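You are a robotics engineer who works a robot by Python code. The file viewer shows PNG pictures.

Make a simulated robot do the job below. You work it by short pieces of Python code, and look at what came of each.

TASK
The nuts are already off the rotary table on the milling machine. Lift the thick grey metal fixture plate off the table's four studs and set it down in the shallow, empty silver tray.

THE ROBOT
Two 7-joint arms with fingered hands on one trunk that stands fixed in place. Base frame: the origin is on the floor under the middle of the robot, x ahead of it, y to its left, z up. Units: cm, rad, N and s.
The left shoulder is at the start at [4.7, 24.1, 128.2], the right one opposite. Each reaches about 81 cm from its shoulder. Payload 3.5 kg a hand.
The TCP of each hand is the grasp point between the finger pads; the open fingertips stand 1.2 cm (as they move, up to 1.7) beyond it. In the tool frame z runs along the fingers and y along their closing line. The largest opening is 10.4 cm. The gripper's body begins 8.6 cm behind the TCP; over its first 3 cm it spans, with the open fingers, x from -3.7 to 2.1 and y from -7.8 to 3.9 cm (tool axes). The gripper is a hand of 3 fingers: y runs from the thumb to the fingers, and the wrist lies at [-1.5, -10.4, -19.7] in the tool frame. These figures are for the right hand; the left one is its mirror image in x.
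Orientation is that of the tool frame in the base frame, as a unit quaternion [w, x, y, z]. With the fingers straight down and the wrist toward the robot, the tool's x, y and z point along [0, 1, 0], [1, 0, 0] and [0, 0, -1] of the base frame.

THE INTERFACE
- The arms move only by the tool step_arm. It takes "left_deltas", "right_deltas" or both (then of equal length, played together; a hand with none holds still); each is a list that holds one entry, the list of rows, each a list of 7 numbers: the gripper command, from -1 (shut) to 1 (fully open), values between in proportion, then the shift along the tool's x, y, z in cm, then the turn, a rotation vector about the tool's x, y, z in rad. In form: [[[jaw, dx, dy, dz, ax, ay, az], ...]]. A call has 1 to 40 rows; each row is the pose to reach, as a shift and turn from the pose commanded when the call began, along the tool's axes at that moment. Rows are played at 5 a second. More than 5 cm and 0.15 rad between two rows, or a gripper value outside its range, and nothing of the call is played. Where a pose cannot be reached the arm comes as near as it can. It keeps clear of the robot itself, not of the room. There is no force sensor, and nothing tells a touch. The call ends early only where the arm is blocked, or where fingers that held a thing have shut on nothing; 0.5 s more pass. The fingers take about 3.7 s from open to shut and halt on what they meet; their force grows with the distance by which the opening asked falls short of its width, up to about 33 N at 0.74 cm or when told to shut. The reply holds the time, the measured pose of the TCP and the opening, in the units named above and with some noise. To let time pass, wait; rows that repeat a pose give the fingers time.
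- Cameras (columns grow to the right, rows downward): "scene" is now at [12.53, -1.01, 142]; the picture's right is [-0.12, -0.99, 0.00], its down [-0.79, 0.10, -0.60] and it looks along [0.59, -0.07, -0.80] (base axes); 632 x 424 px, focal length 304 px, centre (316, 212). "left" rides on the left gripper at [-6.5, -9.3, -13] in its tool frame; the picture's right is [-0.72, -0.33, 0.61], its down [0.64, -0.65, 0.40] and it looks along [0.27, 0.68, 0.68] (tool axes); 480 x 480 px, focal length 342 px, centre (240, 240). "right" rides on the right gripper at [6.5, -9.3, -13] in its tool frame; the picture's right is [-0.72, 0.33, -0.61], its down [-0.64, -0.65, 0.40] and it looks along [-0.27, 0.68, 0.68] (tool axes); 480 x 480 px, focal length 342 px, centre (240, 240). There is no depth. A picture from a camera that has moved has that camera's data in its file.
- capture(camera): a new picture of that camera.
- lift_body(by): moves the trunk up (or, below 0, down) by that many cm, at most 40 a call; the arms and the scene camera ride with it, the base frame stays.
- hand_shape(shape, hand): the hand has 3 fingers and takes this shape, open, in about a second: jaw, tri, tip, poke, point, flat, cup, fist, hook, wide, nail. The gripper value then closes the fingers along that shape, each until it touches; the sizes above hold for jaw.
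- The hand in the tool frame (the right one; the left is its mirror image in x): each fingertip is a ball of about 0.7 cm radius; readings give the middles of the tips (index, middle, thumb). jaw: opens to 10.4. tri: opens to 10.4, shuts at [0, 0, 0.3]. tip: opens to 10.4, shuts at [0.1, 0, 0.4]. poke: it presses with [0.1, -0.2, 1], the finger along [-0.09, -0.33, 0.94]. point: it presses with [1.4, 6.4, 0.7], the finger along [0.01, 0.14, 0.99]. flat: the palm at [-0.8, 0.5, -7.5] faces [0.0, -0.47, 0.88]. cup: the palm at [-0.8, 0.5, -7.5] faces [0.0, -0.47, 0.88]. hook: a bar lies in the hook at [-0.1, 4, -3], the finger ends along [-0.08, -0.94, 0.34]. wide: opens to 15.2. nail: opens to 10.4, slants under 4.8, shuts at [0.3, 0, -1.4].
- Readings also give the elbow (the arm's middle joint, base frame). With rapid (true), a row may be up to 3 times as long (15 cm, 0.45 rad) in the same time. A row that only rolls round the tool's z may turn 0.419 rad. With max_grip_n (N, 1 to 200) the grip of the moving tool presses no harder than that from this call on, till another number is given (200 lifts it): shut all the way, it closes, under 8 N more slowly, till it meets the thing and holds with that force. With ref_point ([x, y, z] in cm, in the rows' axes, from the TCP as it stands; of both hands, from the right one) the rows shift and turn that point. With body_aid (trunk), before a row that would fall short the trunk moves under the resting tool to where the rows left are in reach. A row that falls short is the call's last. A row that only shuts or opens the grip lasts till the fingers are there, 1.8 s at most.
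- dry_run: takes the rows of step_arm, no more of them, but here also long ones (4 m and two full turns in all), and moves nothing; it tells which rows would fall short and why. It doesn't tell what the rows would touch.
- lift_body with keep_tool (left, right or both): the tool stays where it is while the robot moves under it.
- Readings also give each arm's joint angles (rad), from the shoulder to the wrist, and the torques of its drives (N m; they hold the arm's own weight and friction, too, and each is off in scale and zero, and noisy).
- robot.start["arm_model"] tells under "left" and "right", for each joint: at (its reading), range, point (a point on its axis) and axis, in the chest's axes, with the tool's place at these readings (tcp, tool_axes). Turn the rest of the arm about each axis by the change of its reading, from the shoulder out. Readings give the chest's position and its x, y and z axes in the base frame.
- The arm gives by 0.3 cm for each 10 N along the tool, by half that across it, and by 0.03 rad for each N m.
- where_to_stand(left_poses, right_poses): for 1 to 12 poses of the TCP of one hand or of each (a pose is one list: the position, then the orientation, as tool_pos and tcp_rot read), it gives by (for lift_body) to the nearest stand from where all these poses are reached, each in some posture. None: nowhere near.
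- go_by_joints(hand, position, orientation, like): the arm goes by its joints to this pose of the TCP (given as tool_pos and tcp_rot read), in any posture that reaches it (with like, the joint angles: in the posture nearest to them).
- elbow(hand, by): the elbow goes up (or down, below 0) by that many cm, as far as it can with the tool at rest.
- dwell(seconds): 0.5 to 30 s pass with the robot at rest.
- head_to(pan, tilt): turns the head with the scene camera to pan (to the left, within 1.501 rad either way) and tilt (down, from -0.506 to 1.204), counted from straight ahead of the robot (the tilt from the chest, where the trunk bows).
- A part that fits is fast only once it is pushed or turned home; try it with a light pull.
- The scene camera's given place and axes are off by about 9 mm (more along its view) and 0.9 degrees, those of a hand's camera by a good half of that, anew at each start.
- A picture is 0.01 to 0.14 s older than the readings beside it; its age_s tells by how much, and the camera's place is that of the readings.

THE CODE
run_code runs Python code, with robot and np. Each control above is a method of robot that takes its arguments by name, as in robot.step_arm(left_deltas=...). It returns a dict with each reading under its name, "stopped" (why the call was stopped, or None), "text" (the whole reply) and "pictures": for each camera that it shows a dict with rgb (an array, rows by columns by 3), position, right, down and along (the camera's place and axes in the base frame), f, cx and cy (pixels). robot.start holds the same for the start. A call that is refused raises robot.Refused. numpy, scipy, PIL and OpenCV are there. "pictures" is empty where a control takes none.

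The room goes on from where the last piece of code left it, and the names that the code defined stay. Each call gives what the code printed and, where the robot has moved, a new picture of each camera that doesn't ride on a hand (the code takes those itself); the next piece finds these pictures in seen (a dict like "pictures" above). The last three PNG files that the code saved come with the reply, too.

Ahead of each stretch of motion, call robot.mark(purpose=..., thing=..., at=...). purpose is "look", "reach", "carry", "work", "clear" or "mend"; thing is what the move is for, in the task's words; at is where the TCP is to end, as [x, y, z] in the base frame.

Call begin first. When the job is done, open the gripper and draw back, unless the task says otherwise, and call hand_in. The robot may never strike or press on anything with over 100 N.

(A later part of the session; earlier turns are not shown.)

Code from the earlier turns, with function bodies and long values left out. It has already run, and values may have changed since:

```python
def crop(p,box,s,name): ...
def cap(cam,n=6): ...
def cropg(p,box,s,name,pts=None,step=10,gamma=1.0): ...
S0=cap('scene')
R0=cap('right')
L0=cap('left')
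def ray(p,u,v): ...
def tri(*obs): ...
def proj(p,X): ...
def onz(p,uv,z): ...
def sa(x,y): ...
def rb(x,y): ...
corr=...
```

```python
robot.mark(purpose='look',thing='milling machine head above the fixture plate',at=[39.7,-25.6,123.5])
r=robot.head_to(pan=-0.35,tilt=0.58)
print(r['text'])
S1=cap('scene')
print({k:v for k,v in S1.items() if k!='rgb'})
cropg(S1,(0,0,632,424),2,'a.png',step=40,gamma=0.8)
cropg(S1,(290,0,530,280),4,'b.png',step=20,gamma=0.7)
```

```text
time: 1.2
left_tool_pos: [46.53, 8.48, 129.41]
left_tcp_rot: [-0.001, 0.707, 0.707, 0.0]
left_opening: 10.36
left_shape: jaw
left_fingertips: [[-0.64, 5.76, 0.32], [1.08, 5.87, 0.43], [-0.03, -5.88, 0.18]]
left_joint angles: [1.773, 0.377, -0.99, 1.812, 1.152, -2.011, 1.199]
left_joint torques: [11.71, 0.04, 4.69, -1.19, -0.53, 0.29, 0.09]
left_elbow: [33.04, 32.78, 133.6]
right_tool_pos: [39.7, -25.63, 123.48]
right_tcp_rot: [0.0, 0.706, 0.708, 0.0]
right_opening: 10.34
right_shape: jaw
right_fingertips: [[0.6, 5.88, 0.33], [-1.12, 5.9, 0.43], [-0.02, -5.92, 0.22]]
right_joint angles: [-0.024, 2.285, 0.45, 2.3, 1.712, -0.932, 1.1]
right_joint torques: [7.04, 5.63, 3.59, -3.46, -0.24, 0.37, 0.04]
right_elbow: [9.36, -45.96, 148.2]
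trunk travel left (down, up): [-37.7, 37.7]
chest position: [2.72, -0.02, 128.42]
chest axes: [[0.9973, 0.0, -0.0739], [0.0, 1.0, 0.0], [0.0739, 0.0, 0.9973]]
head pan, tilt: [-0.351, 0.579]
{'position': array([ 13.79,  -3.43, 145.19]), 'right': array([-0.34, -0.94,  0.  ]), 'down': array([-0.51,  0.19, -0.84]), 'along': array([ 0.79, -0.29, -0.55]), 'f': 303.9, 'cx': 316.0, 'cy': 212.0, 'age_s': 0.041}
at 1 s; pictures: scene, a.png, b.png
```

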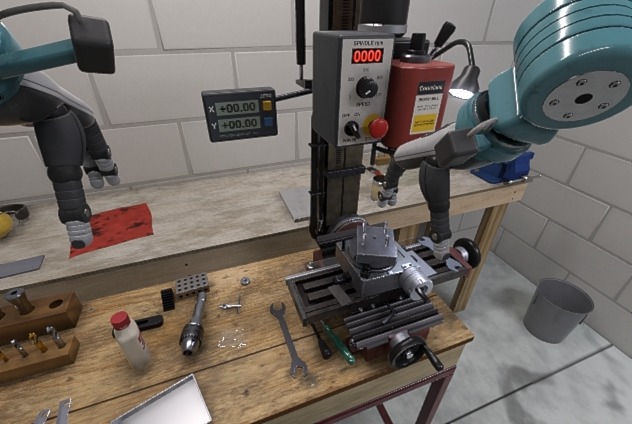

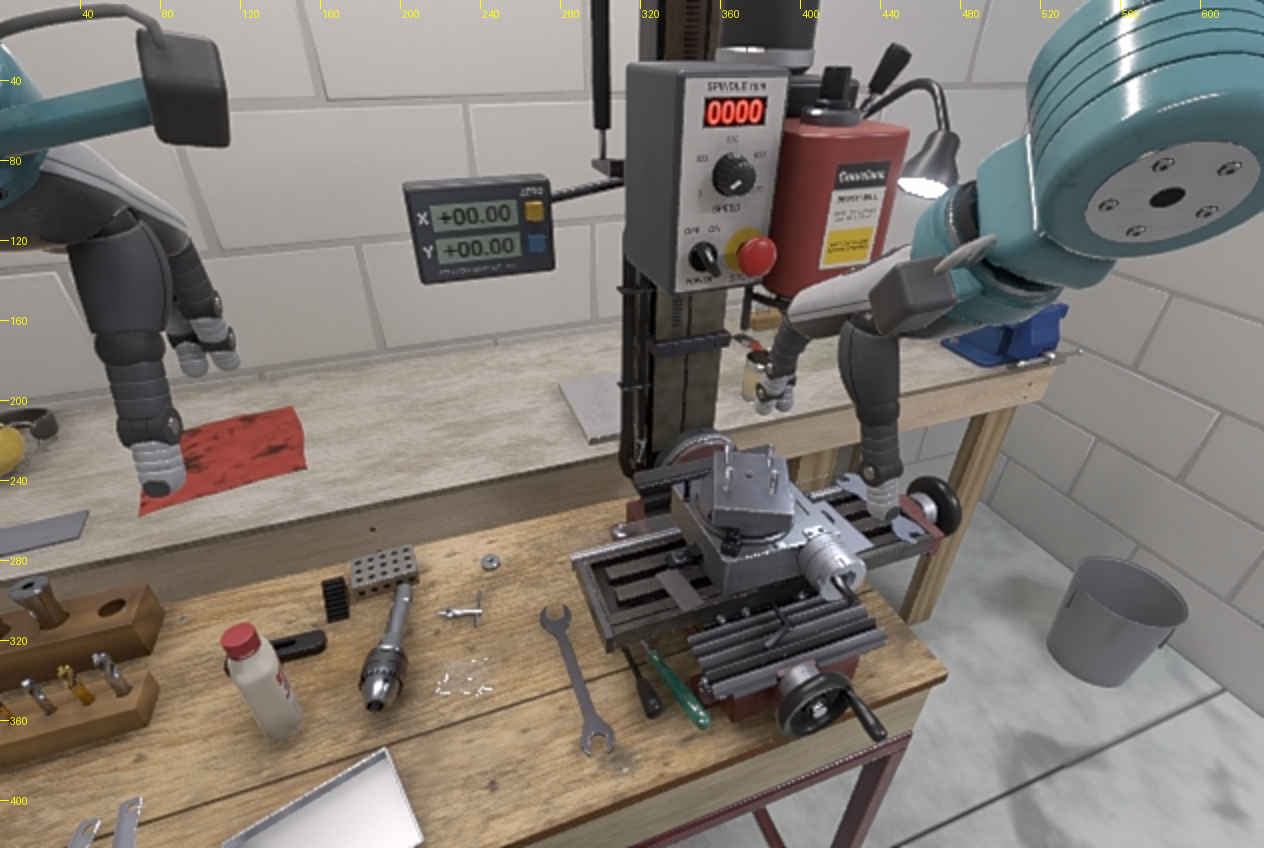

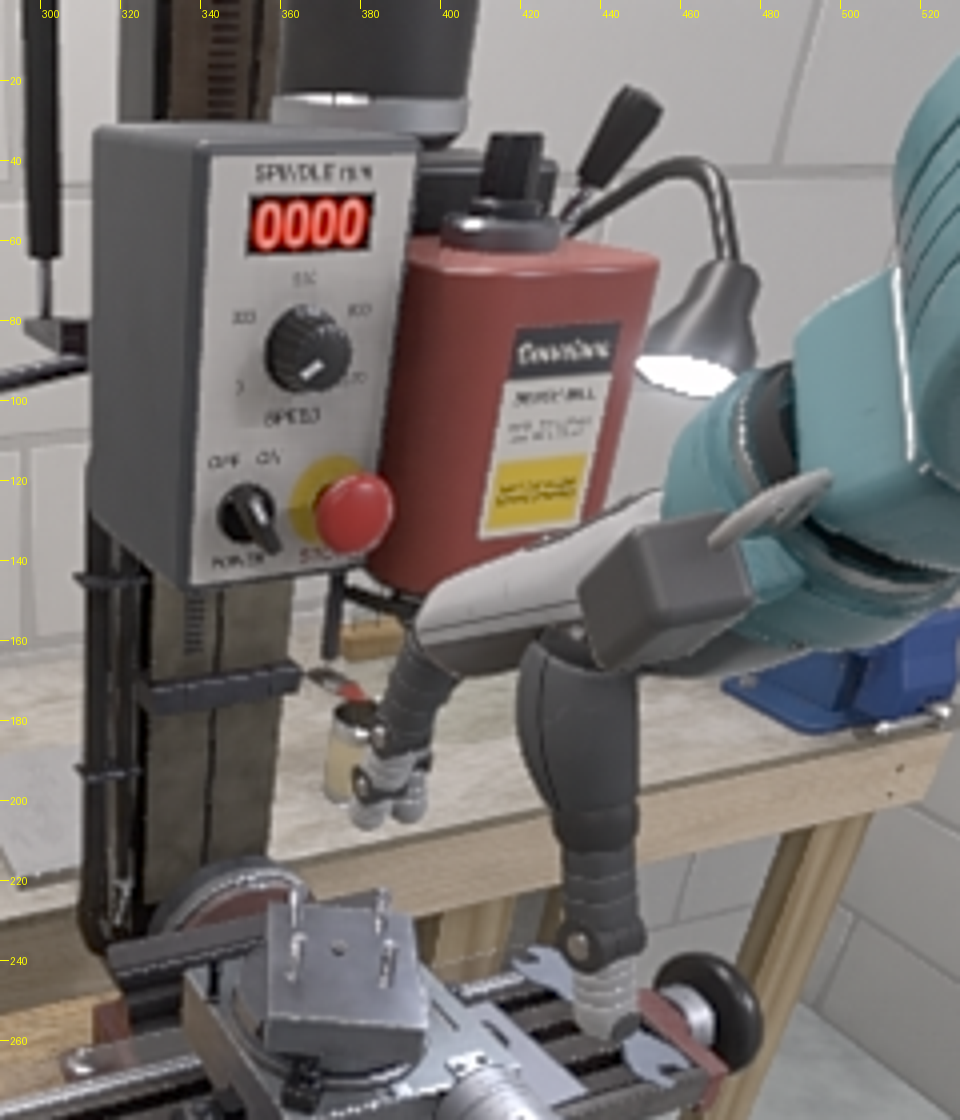

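```python
from scipy.spatial.transform import Rotation as Rot
from scipy.optimize import least_squares
def q2R(q): return Rot.from_quat([q[1],q[2],q[3],q[0]]).as_matrix()
def R2q(R):
    q=Rot.from_matrix(R).as_quat(); return [float(q[3]),float(q[0]),float(q[1]),float(q[2])]
def C(x0,y0,s): return lambda x,y:(x0+x/s,y0+y/s)
sb=C(170,130,6);la=C(270,180,5);rc=C(0,30,4);s5=C(340,140,5);r4=C(0,240,4);s1b=C(290,0,4);rp=C(220,0,4);s1a=C(0,0,2)
views={'S0':(S0,'s'),'S1':(S1,'s'),'R0':(R0,'r'),'L0':(L0,'l')}
obs={k:{'S0':a,'R0':b} for k,(a,b) in corr.items() if k in('NL','NR','FR','FL','ctr','sNLtop','sFLtop','sFRtop','sNRtop')}
obs.update({
'washer':{'S0':sb(812,144),'L0':la(634,110),'R0':rc(375,440),'S1':s1a(490.5,561.5)},
'h1':{'S0':sb(578,72),'L0':la(336,208),'R0':rc(248,209)},
'h2':{'S0':sb(444,86),'L0':la(221,312),'R0':rc(123,104)},
'h3':{'S0':sb(448,134),'L0':la(264,363),'R0':rc(70,130)},
'h4':{'S0':sb(583,119),'L0':la(384,258),'R0':rc(201,238)},
'k1':{'S0':sb(775,224),'L0':la(670,232),'R0':rc(268,462)},
'k2':{'S0':sb(757,315),'L0':la(748,360),'R0':rc(145,499)},
'wr':{'S0':sb(958,294),'L0':la(973,181),'R0':rc(334,650)},
'tFR':{'S0':(254.7,224.2),'L0':(340+522/7,330+143/7),'S1':s1a(385.5,749)},
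'tFL':{'S0':(190.3,245.3),'L0':(340+112/7,330+657/7)},
'cap':{'S0':sb(146,204),'L0':la(129,728)},
'sl1':{'S0':(330+128/4,398/4),'L0':(330+510/6,445/6)},
'sl2':{'S0':(330+78/4,264/4),'L0':(330+165/6,283/6)},
'bc':{'S0':s5(943,526),'R0':r4(830,905),'S1':s1a(948,675)},
'mt':{'S0':s5(32,73),'R0':rc(437,595)},
'sh1':{'S0':s5(241,153),'R0':r4(518,15)},
'sh2':{'S0':s5(356,240),'R0':r4(513,190)},
'sh3':{'S0':s5(297,250),'R0':r4(443,155)},
'ix1':{'S0':sa(812,802),'R0':r4(898,359)},
'ix2':{'S0':sa(888,792),'R0':r4(930,381)},
'ix3':{'S0':sa(557,848),'R0':rb(217,776)},
'panLL':{'S1':s1b(192,584),'R0':rp(358,247)},
'ON':{'S1':s1b(268,458),'R0':rp(737,170)},
'OFF':{'S1':s1b(224,461),'R0':rp(661,68)},
'SPEED':{'S1':s1b(292,416),'R0':rp(865,138)},
'stop':{'S1':s1b(359,514),'R0':rp(728,455)},
})
def fix(p,e):
    B=np.stack([p['right'],p['down'],p['along']],1)
    B2=B@Rot.from_rotvec(e[3:]).as_matrix()
    q=dict(p);q['position']=p['position']+B@e[:3];q['right'],q['down'],q['along']=B2.T
    return q
sig={'s':np.array([.45,.45,.7,.009,.009,.009]),'r':np.array([.27,.27,.4,.0055,.0055,.0055]),'l':np.array([.27,.27,.4,.0055,.0055,.0055])}
def BA(obs,known=[],extra=None):
    keys=list(obs)
    X0=np.array([tri(*[(views[v][0],uv) for v,uv in obs[k].items()])[0] for k in keys])
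    def un(x): return {c:x[6*i:6*i+6]*sig[c] for i,c in enumerate('srl')},dict(zip(keys,x[18:].reshape(-1,3)))
    def f(x):
        E,X=un(x);V={v:fix(p,E[c]) for v,(p,c) in views.items()}
        r=[x[:18]]
        for k in keys:
            for v,uv in obs[k].items(): r.append((proj(V[v],X[k])-uv)/0.5)
        for v,P,uv,s in known: r.append((proj(V[v],P)-uv)/s)
        if extra: r.append(extra(X))
        return np.concatenate(r)
    s=least_squares(f,np.r_[np.zeros(18),X0.ravel()],loss='soft_l1',f_scale=2)
    E,X=un(s.x);print('cost',s.cost,len(s.fun)-len(s.x), s.x[:18]);return E,X,{v:fix(p,E[c]) for v,(p,c) in views.items()}
def extra(X):
    r=[]
    for g in (['NL','NR','FR','FL'],['h1','h2','h3','h4'],['tFR','tFL'],['sNLtop','sFLtop','sFRtop','sNRtop']):
        z=np.array([X[k][2] for k in g]);r+=list((z-z.mean())/0.05)
    r.append((X['wr'][2]-0.4-X['bc'][2])/0.3)
    return np.array(r)
E,X,V=BA(obs,extra=extra)
for k in X: print(k,X[k])
st=robot.start
tips=[np.array(st[h+'_tool_pos'])+q2R(st[h+'_tcp_rot'])@np.array(t) for h in('left','right') for t in st[h+'_fingertips']]
cropg(S1,(360,170,470,280),8,'a.png',pts=proj(V['S1'],np.array(tips)))
cropg(S1,(40,150,150,260),8,'b.png',pts=proj(V['S1'],np.array(tips)))
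cropg(R0,(120,180,340,460),4,'c.png',pts=proj(V['R0'],np.array(tips[3:])),step=20)
```

```text
cost 11.538106337065745 72 [-0.14 -0.47  0.4   0.64  0.33 -0.61  0.09  0.72 -0.15 -1.2  -0.39  0.17 -0.43  0.15 -0.11 -0.04 -0.49  0.36]
NL [ 53.33 -26.59 106.62]
NR [ 49.98 -33.25 106.62]
FR [ 58.31 -37.31 106.62]
FL [ 61.62 -30.76 106.62]
ctr [ 56.65 -32.18 106.86]
sNLtop [ 55.74 -29.26 108.9 ]
sFLtop [ 59.37 -31.21 108.91]
sFRtop [ 57.64 -35.23 108.91]
sNRtop [ 53.77 -33.17 108.91]
washer [74.31 -5.94 86.45]
h1 [78.04  4.1  88.28]
h2 [77.75  9.96 88.28]
h3 [74.63  9.77 88.28]
h4 [74.91  3.92 88.27]
k1 [70.07 -3.9  85.75]
k2 [64.33 -2.66 86.34]
wr [ 64.91 -11.2   85.74]
tFR [52.34  7.45 87.08]
tFL [48.39 20.69 87.09]
cap [60.68 17.8  98.33]
sl1 [ 92.16 -24.88  89.92]
sl2 [111.47 -24.7   90.18]
bc [ 41.02 -51.25  85.27]
mt [ 61.66 -13.87  96.76]
sh1 [ 55.24 -21.44  97.25]
sh2 [ 50.26 -24.68  97.15]
sh3 [ 49.95 -22.35  97.02]
ix1 [ 50.79 -36.47 102.27]
ix2 [ 50.9  -37.8  102.22]
ix3 [ 50.62 -32.35 101.92]
panLL [ 52.9  -21.19 129.16]
ON [ 53.31 -24.13 133.45]
OFF [ 53.32 -22.39 133.45]
SPEED [ 53.31 -24.93 134.79]
stop [ 51.19 -26.77 131.68]
at 1 s; pictures: a.png, b.png, c.png
```

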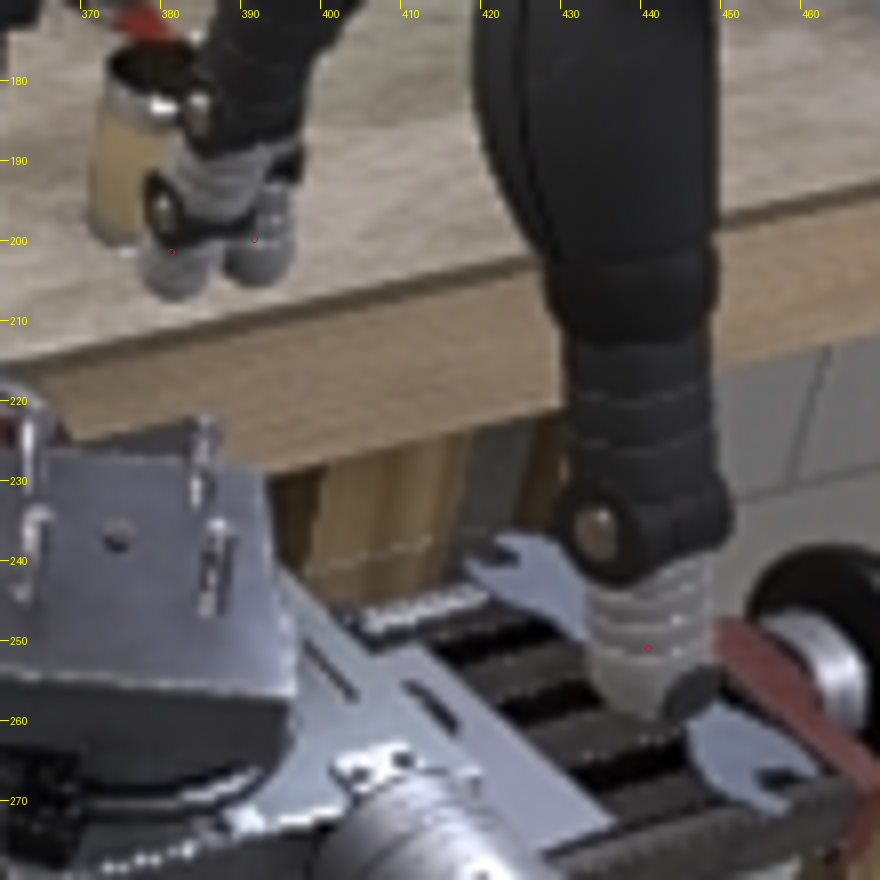

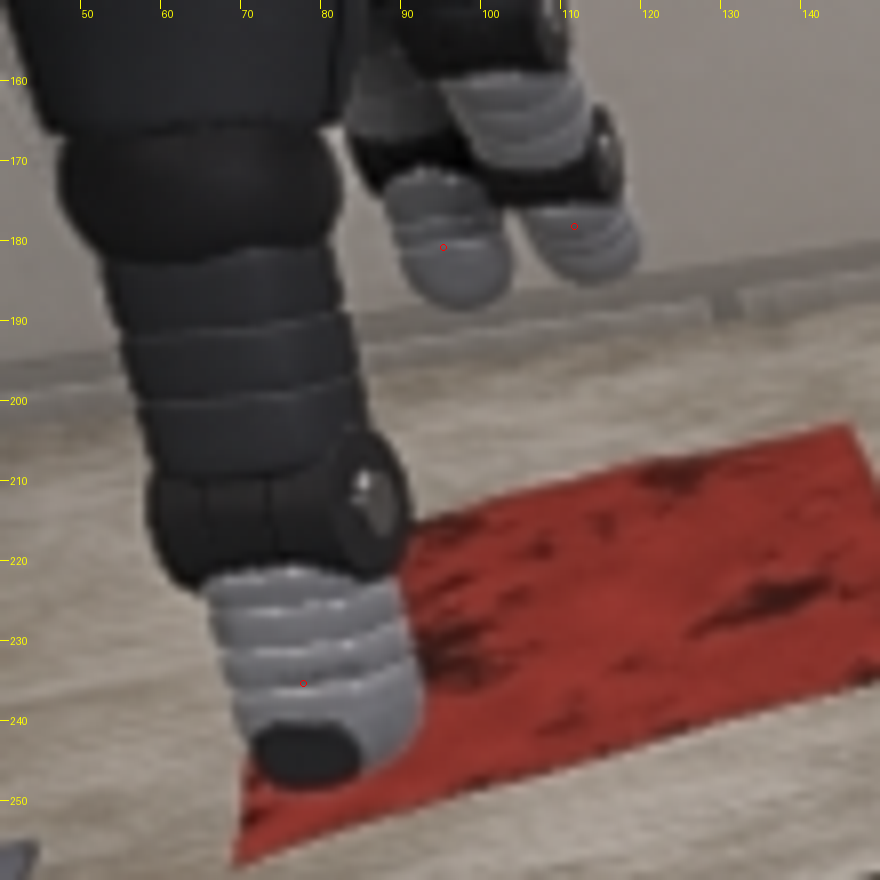

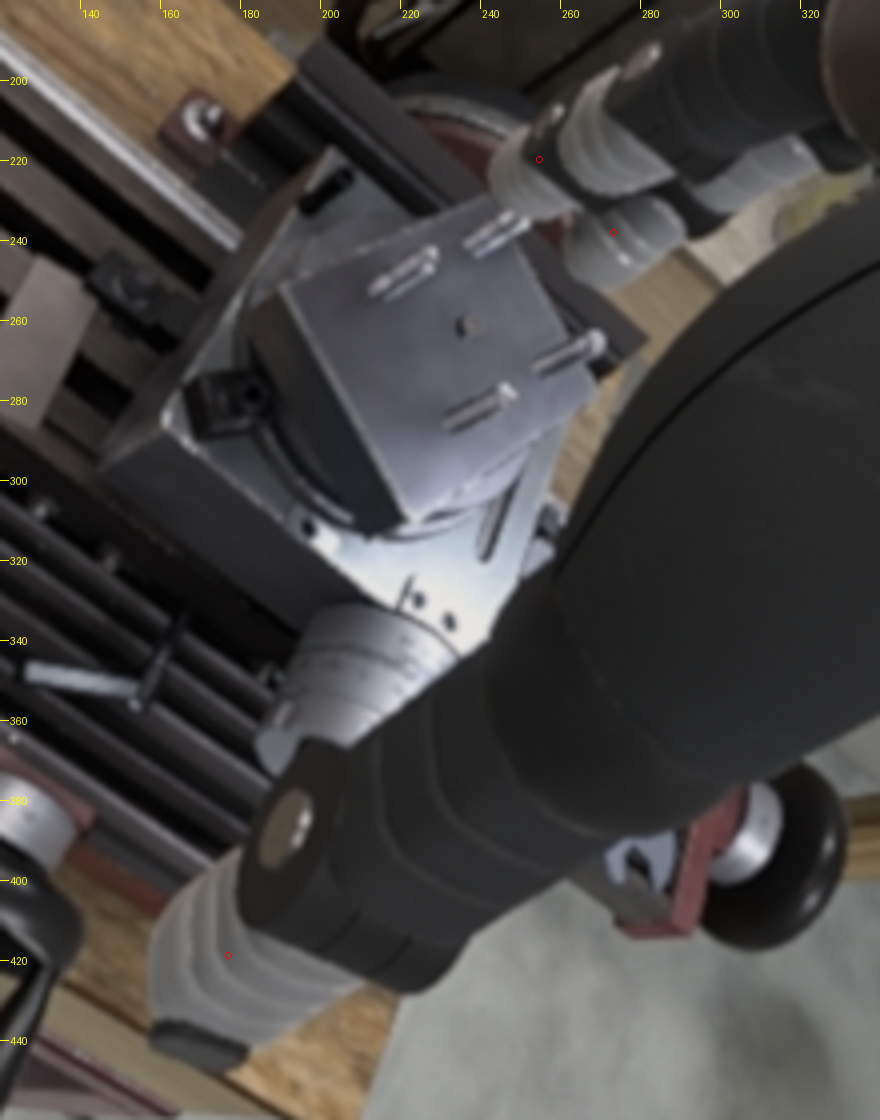

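```python
known=[('S1',tips[0],(97,181.8),1.5),('S1',tips[1],(113,179),1.5),('S1',tips[3],(381.8,202.3),1.0),('S1',tips[4],(392.2,201),1.0),('S1',tips[2],(80.5,238),2.5),('S1',tips[5],(441.5,252.5),2),
('R0',tips[3],(253,223),3),('R0',tips[4],(272,240.5),3)]
E,X,V=BA(obs,known,extra)
for k in X: print(k,X[k])
def ony(p,uv,y):
    o,d=ray(p,*uv);return o+d*(y-o[1])/d[1]
def onx(p,uv,x):
    o,d=ray(p,*uv);return o+d*(x-o[0])/d[0]
print('hw',tri((V['S0'],s5(582,535)),(V['R0'],r4(428,675))))
print('NLbot',tri((V['S0'],sa(180,640)),(V['R0'],rb(92,345))))
zt=X['tFR'][2]
T=np.array([onz(V['S0'],uv,zt) for uv in [(254.7,224.2),(190.3,245.3),(198.2,286.8),(268.5,261.8)]]);print(T,T.mean(0),np.linalg.norm(T-np.roll(T,1,0),axis=1))
for y in(-31,-32,-33,-34):
    print(y,'drawbar',ony(V['S1'],s1b(515,140),y),'nose',ony(V['S0'],(508,14),y),'headLLfront',ony(V['S1'],s1b(405,592),y+4),'rod',ony(V['S1'],s1b(329,658),y+4),ony(V['S0'],(479,27),y+4))
print(tri((V['S1'],s1b(329,658)),(V['S0'],(479,27))))
cropg(S0,(460,0,560,70),10,'a.png',gamma=0.7)
cropg(S1,(340,210,420,290),12,'b.png',gamma=0.7,pts=proj(V['S1'],np.array([X[k]-[0,0,d] for k in('NL','NR','FR','FL') for d in (0,3)])))
cropg(S1,(350,120,450,200),10,'c.png',gamma=0.7)
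```

```text
cost 50.889546000310624 88 [-0.26 -0.73  0.28  0.68  0.27 -0.59  0.35  0.25 -0.34 -1.09 -0.43  0.22 -0.76  0.09 -0.22  0.09 -0.75  0.38]
NL [ 53.41 -26.52 106.75]
NR [ 50.05 -33.19 106.75]
FR [ 58.39 -37.25 106.75]
FL [ 61.71 -30.7  106.75]
ctr [ 56.73 -32.11 106.99]
sNLtop [ 55.82 -29.19 109.03]
sFLtop [ 59.46 -31.15 109.04]
sFRtop [ 57.72 -35.17 109.04]
sNRtop [ 53.85 -33.11 109.04]
washer [74.39 -5.85 86.6 ]
h1 [78.11  4.18 88.45]
h2 [77.81 10.05 88.45]
h3 [74.7   9.85 88.45]
h4 [74.98  4.01 88.45]
k1 [70.14 -3.81 85.9 ]
k2 [64.41 -2.57 86.5 ]
wr [ 65.   -11.11  85.87]
tFR [52.42  7.54 87.21]
tFL [48.48 20.77 87.22]
cap [60.72 17.87 98.52]
sl1 [ 92.23 -24.79  90.08]
sl2 [111.6  -24.63  90.32]
bc [ 41.1  -51.18  85.39]
mt [ 61.73 -13.79  96.91]
sh1 [ 55.32 -21.36  97.39]
sh2 [ 50.34 -24.6   97.29]
sh3 [ 50.02 -22.27  97.16]
ix1 [ 50.87 -36.4  102.39]
ix2 [ 50.99 -37.74 102.34]
ix3 [ 50.7  -32.28 102.05]
panLL [ 52.96 -21.13 129.31]
ON [ 53.36 -24.07 133.6 ]
OFF [ 53.37 -22.34 133.6 ]
SPEED [ 53.36 -24.87 134.94]
stop [ 51.22 -26.71 131.83]
hw (array([ 39.44, -31.77,  91.32]), [0.0, 0.0])
NLbot (array([ 53.89, -26.67, 104.08]), [0.0, 0.0])
[[52.4   7.49 87.21]
 [48.59 20.81 87.21]
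 [39.05 18.17 87.21]
 [42.79  4.75 87.21]] [45.71 12.81 87.21] [ 9.99 13.86  9.89 13.94]
-31 drawbar [ 51.57 -31.   143.35] nose [ 53.67 -31.   126.33] headLLfront [ 48.14 -27.   130.06] rod [ 52.57 -27.   125.74] [ 52.61 -27.   125.38]
-32 drawbar [ 52.92 -32.   143.28] nose [ 55.02 -32.   125.81] headLLfront [ 49.59 -28.   129.41] rod [ 54.2  -28.   124.91] [ 54.13 -28.   124.74]
-33 drawbar [ 54.28 -33.   143.21] nose [ 56.38 -33.   125.29] headLLfront [ 51.03 -29.   128.77] rod [ 55.83 -29.   124.08] [ 55.65 -29.   124.1 ]
-34 drawbar [ 55.64 -34.   143.14] nose [ 57.74 -34.   124.76] headLLfront [ 52.47 -30.   128.12] rod [ 57.46 -30.   123.24] [ 57.17 -30.   123.46]
(array([ 55.71, -28.98, 124.11]), [0.05, 0.05])
at 1 s; pictures: a.png, b.png, c.png
```

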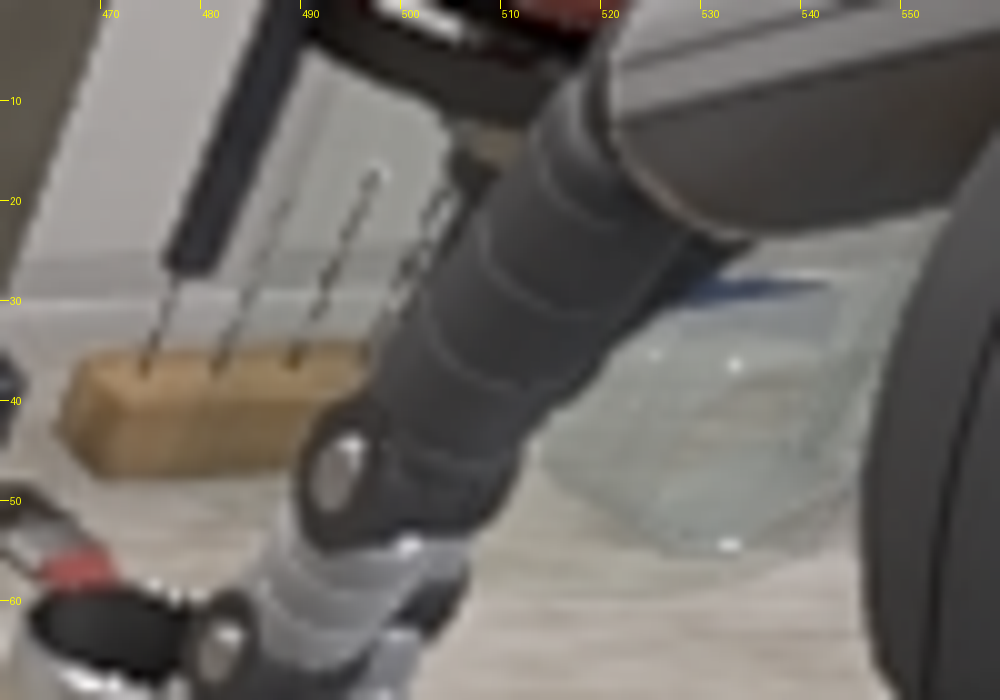

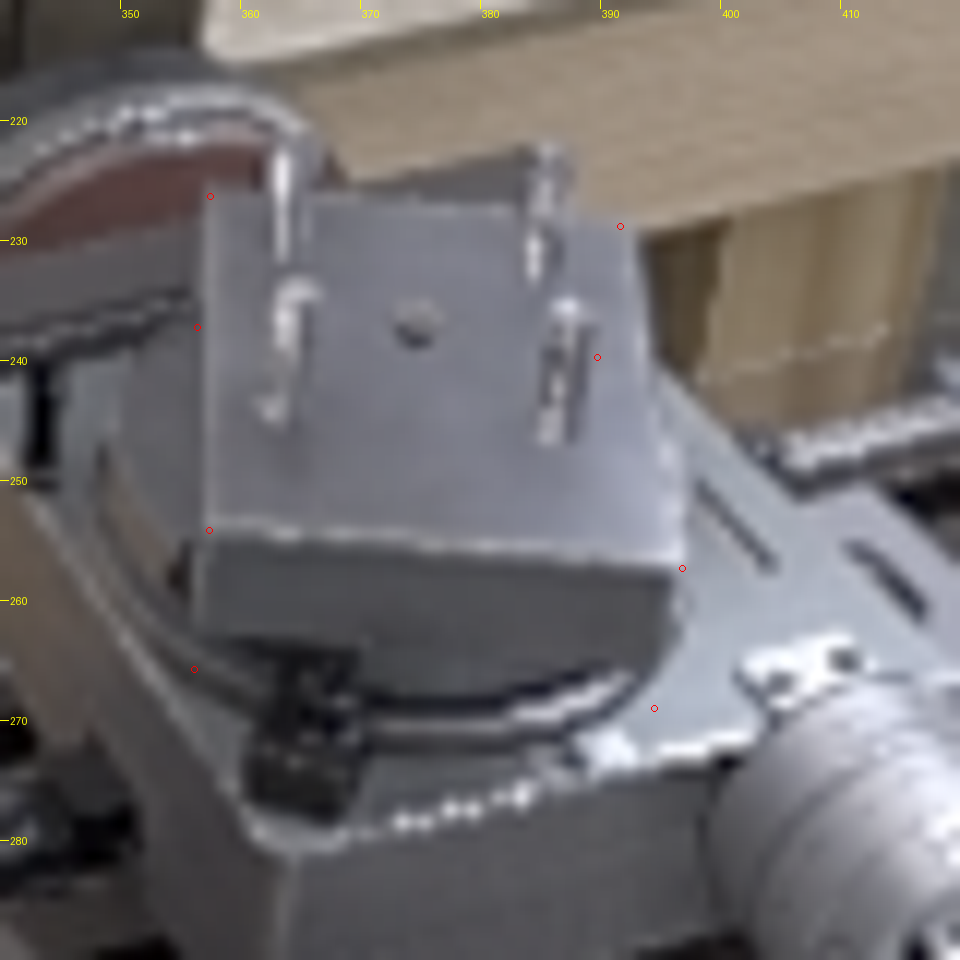

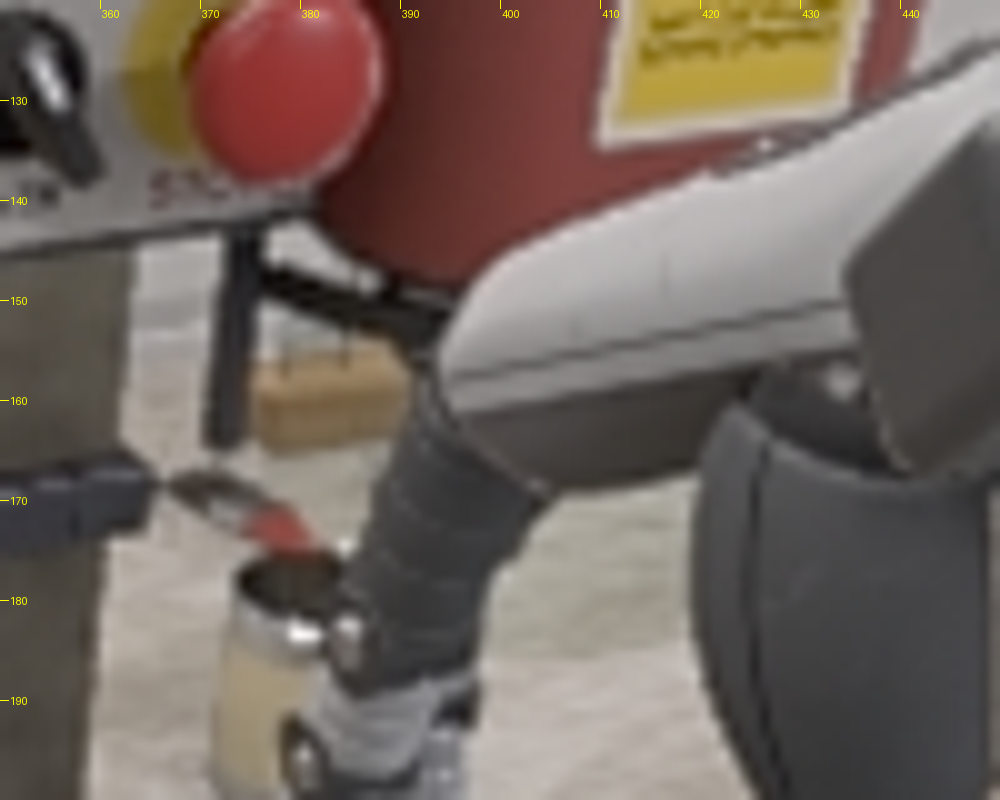

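```python
UP=np.array([0,0,1.])
def ori(yaw,t,pitch=0):
    a=np.radians(yaw);t=np.radians(t)
    l=np.array([np.cos(a),np.sin(a),0]);s=np.array([-np.sin(a),np.cos(a),0])
    z=np.sin(t)*s-np.cos(t)*UP;x=np.cross(l,z)
    return Rot.from_rotvec(-s*np.radians(pitch)).as_matrix()@np.stack([x,l,z],1)
cmd=[np.array(st['right_tool_pos'],float),q2R(st['right_tcp_rot'])]
def rows(poses):
    p0,R0_=cmd
    return [[float(j)]+[float(v) for v in R0_.T@(np.asarray(p)-p0)]+[float(v) for v in Rot.from_matrix(R0_.T@R).as_rotvec()] for j,p,R in poses]
for t in (35,45,52):
    Rg=ori(-26.3,t);Rt=ori(-74,t)
    P=[(1,[45,-30,113],Rg),(1,[55,-33,111],Rg),(1,[55.9,-31.9,106],Rg),(1,[55.9,-31.9,112],Rg),(1,[47,-22,112],ori(-35,t)),(1,[44,-8,104],ori(-55,t)),(1,[45.7,12.8,94],Rt),(1,[45.7,12.8,87.3],Rt)]
    print(t,robot.dry_run(right_deltas=[rows(P)])['text'])
    print(robot.where_to_stand(right_poses=[list(map(float,p))+R2q(R) for j,p,R in P])['text'])
# tray check in left camera
for uv in [(470,1045),(590,1045),(975,560),(975,485)]: print(onz(V['L0'],(340+uv[0]/7,330+uv[1]/7),zt))
```

```text
35 right hand would fall short: row 6, 7, 8 (row 6: joint 1, 2, 7 at its end (1 is at the shoulder); short by 6.1 cm and 0.122 rad; no clear posture reaches the last pose from here; it does with the tool turned by [0.209, 0.052, 0.157] rad about the base axes; with body_aid the robot looks for a place from which the rows are in reach)
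right fingertips at the last pose, as now bent (base frame): [[48.0, 7.4, 87.4], [46.7, 6.9, 86.4], [44.2, 18.5, 87.2]]
by: None
45 right hand would fall short: row 7, 8 (row 7: the arm would meet the robot's body; short by 4.0 cm and 0.052 rad; no clear posture reaches the last pose from here; it does with the tool turned by [0.175, 0.052, 0.192] rad about the base axes; with body_aid the robot looks for a place from which the rows are in reach)
right fingertips at the last pose, as now bent (base frame): [[47.9, 7.4, 87.5], [46.9, 7.0, 86.3], [44.2, 18.5, 87.2]]
by: None
52 right hand would fall short: row 7, 8 (row 7: the arm would meet the robot's body; short by 5.2 cm and 0.07 rad; no clear posture reaches the last pose from here; it does with the tool turned by [0.157, 0.052, 0.209] rad about the base axes; with body_aid the robot looks for a place from which the rows are in reach)
right fingertips at the last pose, as now bent (base frame): [[47.9, 7.4, 87.6], [47.0, 7.0, 86.2], [44.3, 18.5, 87.2]]
by: None
[40.28 18.29 87.21]
[39.5  16.36 87.21]
[42.86  5.78 87.21]
[43.78  4.96 87.21]
at 1 s; pictures: scene
```

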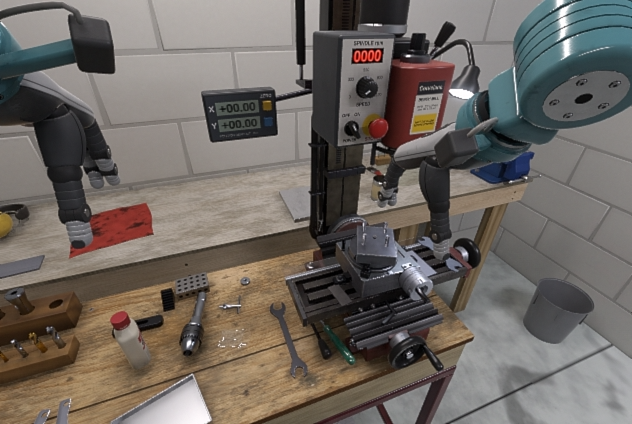

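```python
def wts(P,h='right'): return robot.where_to_stand(**{h+'_poses':[list(map(float,p))+R2q(R) for p,R in P]})['text']
for yaw in (-74,-67,106,99):
    for t in (-55,-45,-30,0,15,25,35,45):
        if yaw<0 and t<0: continue
        Rt=ori(yaw,t)
        print('tray',yaw,t,wts([([45.7,12.8,92],Rt),([45.7,12.8,87.3],Rt)]))
for t in (-60,-50,-40,-30,0,20):
    Rg=ori(-26.3,t)
    print('plate',t,wts([([55.9,-31.9,106],Rg),([55.9,-31.9,112],Rg)]),'| left',wts([([55.9,-31.9,106],Rg),([55.9,-31.9,112],Rg)],'left'))
```

```text
tray -74 0 by: None
tray -74 15 by: None
tray -74 25 by: None
tray -74 35 by: None
tray -74 45 by: None
tray -67 0 by: None
tray -67 15 by: None
tray -67 25 by: None
tray -67 35 by: None
tray -67 45 by: None
tray 106 -55 by: 0.0
tray 106 -45 by: 0.0
tray 106 -30 by: -10.0
tray 106 0 by: -10.0
tray 106 15 by: None
tray 106 25 by: None
tray 106 35 by: None
tray 106 45 by: None
tray 99 -55 by: 0.0
tray 99 -45 by: 0.0
tray 99 -30 by: -10.0
tray 99 0 by: -10.0
tray 99 15 by: None
tray 99 25 by: None
tray 99 35 by: None
tray 99 45 by: None
plate -60 by: -20.0 | left by: None
plate -50 by: -10.0 | left by: None
plate -40 by: -10.0 | left by: None
plate -30 by: 0.0 | left by: None
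plate 0 by: 0.0 | left by: None
plate 20 by: 0.0 | left by: None
at 1 s; pictures: scene
```

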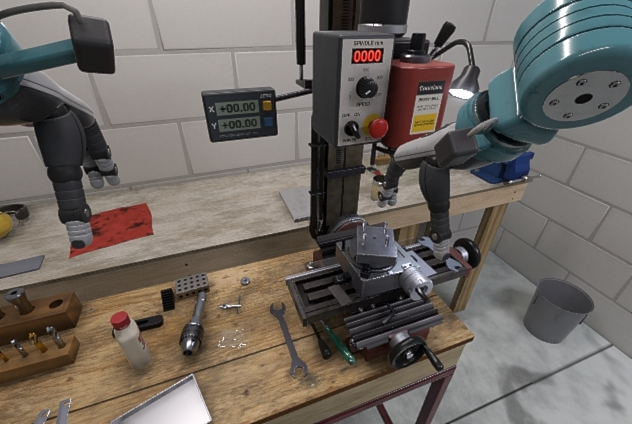

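```python
AM=st['arm_model']['right']
def fk(q,chest):
    cp,cR=chest
    R=np.eye(3);t=np.zeros(3);pts=[];axs=[]
    for i in range(7):
        a=np.array(AM['axis'][i]);p=np.array(AM['point'][i])
        pts.append(cp+cR@(R@p+t));axs.append(cR@R@a)
        Ri=Rot.from_rotvec(a/np.linalg.norm(a)*(q[i]-AM['at'][i])).as_matrix()
        t=R@(p-Ri@p)+t;R=R@Ri
    return cp+cR@(R@np.array(AM['tcp'])+t),cR@R@np.array(AM['tool_axes']).T,np.array(pts),np.array(axs)
def chest_of(r): return np.array(r['chest position'],float),np.array(r['chest axes'],float).T
ch0=chest_of(st);q0=np.array(st['right_joint angles'])
p,R,pts,axs=fk(q0,ch0);print(p,R,pts,axs,sep='\n')
print('tool-frame wrist',R.T@(pts[5]-p),R.T@(pts[6]-p),R.T@axs[6])
def ring(c,a,r,n=24):
    u=np.cross(a,[0.1,0.2,1]);u/=np.linalg.norm(u);v=np.cross(a,u)
    return np.array([c+r*(u*np.cos(k)+v*np.sin(k)) for k in np.linspace(0,2*np.pi,n,endpoint=False)])
for d in (-3,-4,-5,-6): print(d,proj(V['S1'],pts[5]+d*axs[5]))
for uv in [(394,156),(400,145),(425,134),(455,123),(460,107),(485,91),(490,78),(513,67),(384,185),(378,197)]:
    for xt in (1,-1.5): print(uv,xt,R.T@(ony(V['S1'],uv,p[1]+xt)-p),end=' ')
    print()
PP=np.vstack([ring(pts[5]-4*axs[5],axs[5],3.8),ring(pts[5]+4*axs[5],axs[5],3.8),ring(pts[6],axs[6],3.3),ring(pts[6]-2*axs[6],axs[6],3.3),[p+R@np.array([6.5,-9.3,-13])]])
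cropg(S1,(360,0,632,272),4,'a.png',pts=proj(V['S1'],PP),step=20)
```

```text
[ 39.79 -25.67 123.64]
[[-0.  1.  0.]
 [ 1.  0. -0.]
 [-0.  0. -1.]]
[[  4.71 -17.37 128.27]
 [  4.71 -24.07 128.27]
 [  5.3  -30.9  134.17]
 [  9.31 -46.04 148.62]
 [ 17.01 -40.73 148.2 ]
 [ 29.31 -27.18 143.34]
 [ 32.62 -27.18 138.97]]
[[ 0.   -1.    0.  ]
 [-1.    0.    0.1 ]
 [ 0.06 -0.76  0.65]
 [-0.37  0.59  0.72]
 [ 0.65  0.72 -0.26]
 [ 0.71 -0.45  0.54]
 [ 0.6   0.   -0.8 ]]
tool-frame wrist [ -1.51 -10.45 -19.72] [ -1.51  -7.14 -15.34] [0.  0.6 0.8]
-3 [584.21  87.34]
-4 [587.01  99.5 ]
-5 [589.92 112.21]
-6 [592.98 125.49]
(394, 156) 1 [ 0.99  4.18 -7.19] (394, 156) -1.5 [-1.51  7.68 -5.47] 
(400, 145) 1 [ 0.99  3.34 -8.91] (400, 145) -1.5 [-1.51  6.74 -7.39] 
(425, 134) 1 [  1.    -0.56 -11.48] (425, 134) -1.5 [ -1.51   2.38 -10.26] 
(455, 123) 1 [  1.    -4.19 -13.65] (455, 123) -1.5 [ -1.5   -1.68 -12.69] 
(460, 107) 1 [  1.    -4.3  -15.08] (460, 107) -1.5 [ -1.5   -1.79 -14.29] 
(485, 91) 1 [  1.    -6.41 -16.8 ] (485, 91) -1.5 [ -1.5   -4.16 -16.22] 
(490, 78) 1 [  1.    -6.52 -17.77] (490, 78) -1.5 [ -1.5   -4.28 -17.3 ] 
(513, 67) 1 [  1.    -8.18 -18.75] (513, 67) -1.5 [ -1.5   -6.13 -18.39] 
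(384, 185) 1 [ 0.99  5.41 -2.54] (384, 185) -1.5 [-1.51  9.06 -0.28] 
(378, 197) 1 [ 0.99  6.45 -0.1 ] (378, 197) -1.5 [-1.51 10.22  2.45]
at 1 s; pictures: a.png
```

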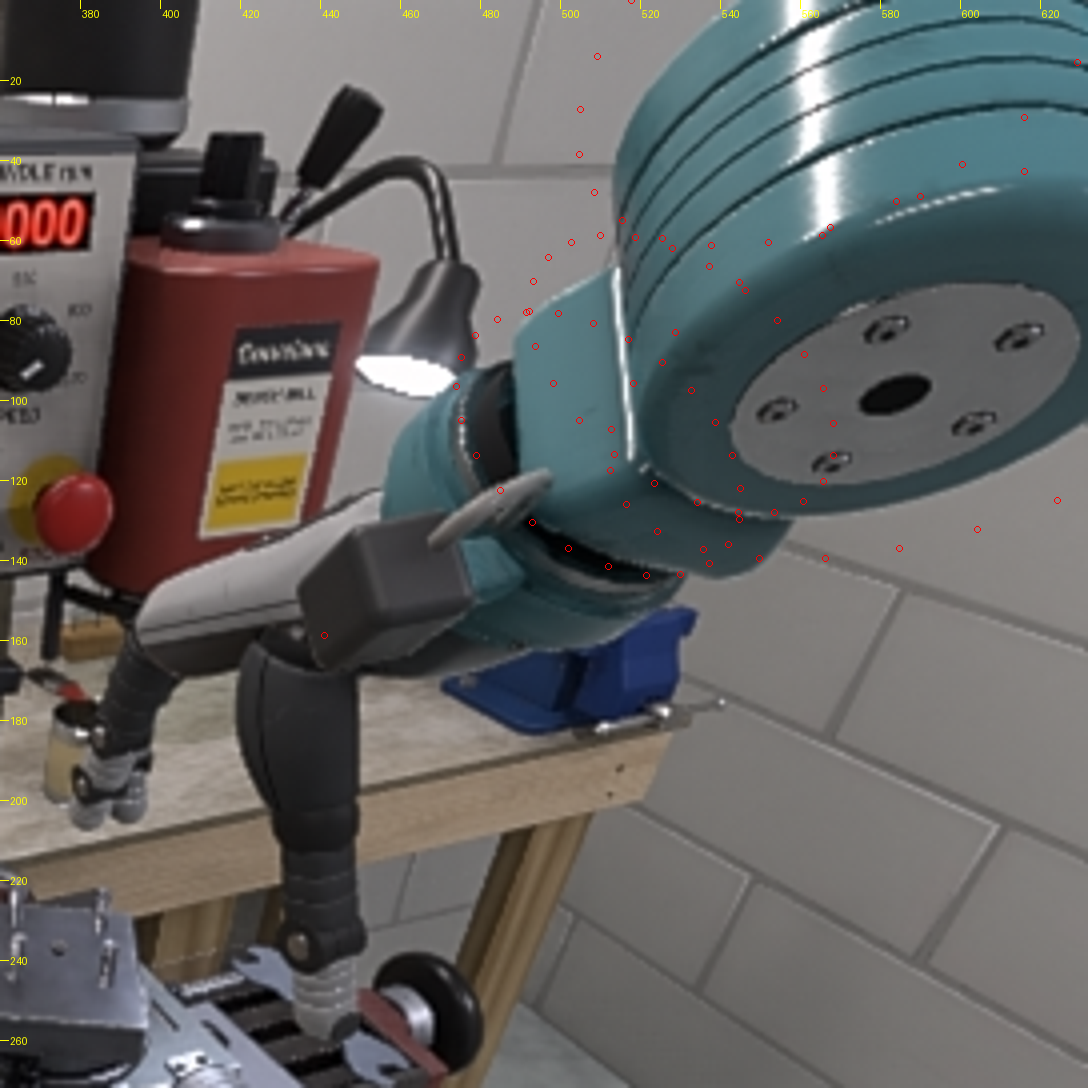

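```python
LIM=np.array(AM['range'])
def ik(p,R,chest,qi,q3=None,wq=0.02):
    def f(q):
        pp,RR,_,_=fk(q,chest)
        r=[pp-p,30*Rot.from_matrix(RR@R.T).as_rotvec(),wq*(q-qi)]
        if q3 is not None: r.append([1.0*(q[1]-q3)])
        return np.concatenate(r)
    s=least_squares(f,np.clip(qi,LIM[:,0]+.01,LIM[:,1]-.01),bounds=(LIM[:,0],LIM[:,1]))
    return s.x,np.linalg.norm(s.fun[:6])
def handpts():
    P=[]
    prof=np.array([(-2.5,-13.2),(4.2,-8.5),(5.2,-6.3),(6.5,-3),(7.2,0)])
    for i in range(4):
        for u in np.linspace(0,1,5):
            y,z=prof[i]*(1-u)+prof[i+1]*u
            for x in ((-3.5,-1,2.2) if i==0 else (-2.8,0,2.2)): P.append((x,y,z))
    a=np.array([0,.6,.8]);w=np.array([-1.5,-10.45,-19.72])
    for d in (3,5.5,8,10): P+=list(ring(w+d*a,a,3.4,16))
    for ax in np.eye(3): P+=list(ring(np.array([6.9,-10.3,-14]),ax,2.8,8))
    return np.array(P)
HP=handpts()
def armpts(q,chest):
    p,R,pts,axs=fk(q,chest)
    P=[p+HP@R.T]+[ring(pts[5]+d*axs[5],axs[5],3.5,16) for d in(-4.2,0,4.2)]
    fa=pts[3]-pts[5];fa/=np.linalg.norm(fa)
    P+=[ring(pts[5]+d*fa,fa,4.8,16) for d in(4,8,12,16,22,28)]
    return np.vstack(P)
def dbox(P,lo,hi): return np.linalg.norm(np.maximum(0,np.maximum(np.array(lo)-P,P-np.array(hi))),axis=1).min()
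GZ=121;GC=np.array([55.5,-33.7]);GR=4.9
def clear(P):
    g=np.hypot(np.maximum(0,np.linalg.norm(P[:,:2]-GC,axis=1)-GR),np.maximum(0,GZ-P[:,2])).min()
    return np.array([dbox(P,[52.8,-28.6,129],[65,-20.5,147]),dbox(P,[50.8,-28.3,130.2],[53,-22,134]),dbox(P,[50.3,-38.5,128.3],[65,-28.6,141]),g])
for by in (0,-10,-15):
  ch=(ch0[0]+[0,0,by],ch0[1])
  for t in (-40,-48,-55):
    Rg=ori(-26.3,t)
    for q2 in (0,0.6,1.2):
        q,e=ik(np.array([55.9,-31.9,111.5]),Rg,ch,np.array([1.2,q2,-.5,1,0,-1.5,0.]),q2)
        print(by,t,q,round(e,2),fk(q,ch)[2][3],clear(armpts(q,ch)))
```

```text
0 -40 [ 0.96  0.   -0.24  1.44 -0.75 -1.93 -0.02] 0.0 [ 29.8  -23.41 111.3 ] [0.   0.61 4.78 0.82]
0 -40 [ 1.61  0.54 -1.55  1.44  0.69 -1.96  0.94] 0.0 [ 32.1  -37.   127.51] [0.   0.   2.74 0.82]
0 -40 [ 1.63  0.54 -1.57  1.44  0.71 -1.95  0.95] 0.03 [ 32.09 -37.04 127.84] [0.   0.   2.71 0.8 ]
0 -48 [ 0.97  0.   -0.31  1.36 -0.82 -1.93 -0.04] 0.0 [ 29.94 -23.21 111.52] [1.16 3.07 6.26 2.1 ]
0 -48 [ 1.61  0.46 -1.61  1.36  0.65 -2.01  0.87] 0.01 [ 32.97 -34.97 127.33] [0.83 1.48 3.52 2.1 ]
0 -48 [ 1.61  0.46 -1.6   1.36  0.65 -2.01  0.87] 0.03 [ 32.96 -35.   127.33] [0.83 1.5  3.52 2.07]
0 -55 [ 0.98  0.   -0.37  1.29 -0.87 -1.93 -0.06] 0.0 [ 30.05 -23.04 111.69] [3.25 5.32 7.63 3.27]
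0 -55 [ 1.02  0.1  -0.53  1.29 -0.69 -2.01  0.03] 0.03 [ 30.69 -25.59 112.74] [3.31 5.35 7.63 3.27]
0 -55 [ 1.66  0.4  -1.75  1.29  0.69 -2.01  0.85] 0.04 [ 33.64 -33.09 128.3 ] [2.39 1.75 4.39 3.24]
-10 -40 [ 1.18 -0.06 -0.16  1.38 -0.85 -2.01 -0.21] 0.0 [ 32.89 -21.81 107.36] [0.33 0.31 4.78 0.82]
-10 -40 [ 1.86  0.51 -1.6   1.38  0.85 -2.01  0.83] 0.0 [ 31.78 -36.38 124.11] [0.   0.14 3.14 0.82]
-10 -40 [ 1.86  0.51 -1.6   1.38  0.85 -2.01  0.84] 0.03 [ 31.77 -36.41 124.1 ] [0.   0.16 3.13 0.8 ]
-10 -48 [ 1.18 -0.04 -0.26  1.32 -0.89 -2.01 -0.23] 0.0 [ 32.87 -22.1  107.24] [0.9  2.82 6.26 2.1 ]
-10 -48 [ 1.91  0.44 -1.76  1.33  0.89 -2.01  0.8 ] 0.01 [ 32.33 -34.37 125.29] [0.96 2.05 4.12 2.1 ]
-10 -48 [ 1.91  0.44 -1.76  1.33  0.89 -2.01  0.81] 0.03 [ 32.32 -34.41 125.29] [0.95 2.03 4.12 2.07]
-10 -55 [ 1.18 -0.02 -0.34  1.27 -0.91 -2.01 -0.25] 0.0 [ 32.83 -22.38 107.12] [3.1  5.12 7.63 3.27]
-10 -55 [ 1.18 -0.02 -0.34  1.27 -0.91 -2.01 -0.25] 0.03 [ 32.84 -22.42 107.12] [3.09 5.12 7.63 3.27]
-10 -55 [ 1.94  0.37 -1.88  1.28  0.91 -2.01  0.77] 0.04 [ 32.77 -32.56 125.94] [2.32 2.4  4.91 3.24]
-15 -40 [ 1.31 -0.11 -0.1   1.31 -0.93 -2.01 -0.29] 0.0 [ 33.96 -20.56 106.18] [0.59 0.42 4.78 0.82]
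-15 -40 [ 1.99  0.48 -1.65  1.31  0.93 -2.01  0.77] 0.01 [ 31.25 -35.44 122.47] [0.08 0.4  3.51 0.82]
-15 -40 [ 1.99  0.48 -1.65  1.31  0.93 -2.01  0.77] 0.03 [ 31.24 -35.48 122.47] [0.1  0.4  3.5  0.79]
-15 -48 [ 1.3  -0.09 -0.2   1.26 -0.95 -2.01 -0.31] 0.0 [ 33.91 -20.96 105.81] [0.87 2.79 6.26 2.1 ]
-15 -48 [ 2.03  0.41 -1.79  1.26  0.95 -2.01  0.73] 0.01 [ 31.67 -33.51 123.4 ] [0.88 2.08 4.82 2.1 ]
-15 -48 [ 2.03  0.41 -1.79  1.26  0.95 -2.01  0.73] 0.04 [ 31.66 -33.54 123.4 ] [0.87 2.06 4.82 2.07]
-15 -55 [ 1.29 -0.06 -0.28  1.22 -0.97 -2.01 -0.33] 0.0 [ 33.86 -21.34 105.47] [3.07 5.02 7.63 3.27]
-15 -55 [ 1.29 -0.06 -0.28  1.22 -0.97 -2.01 -0.33] 0.03 [ 33.87 -21.37 105.47] [3.06 5.02 7.63 3.27]
-15 -55 [ 2.05  0.35 -1.9   1.22  0.97 -2.01  0.69] 0.04 [ 32.02 -31.81 123.88] [2.4  3.11 5.61 3.24]
at 1 s; pictures: none, as the robot has not moved
```

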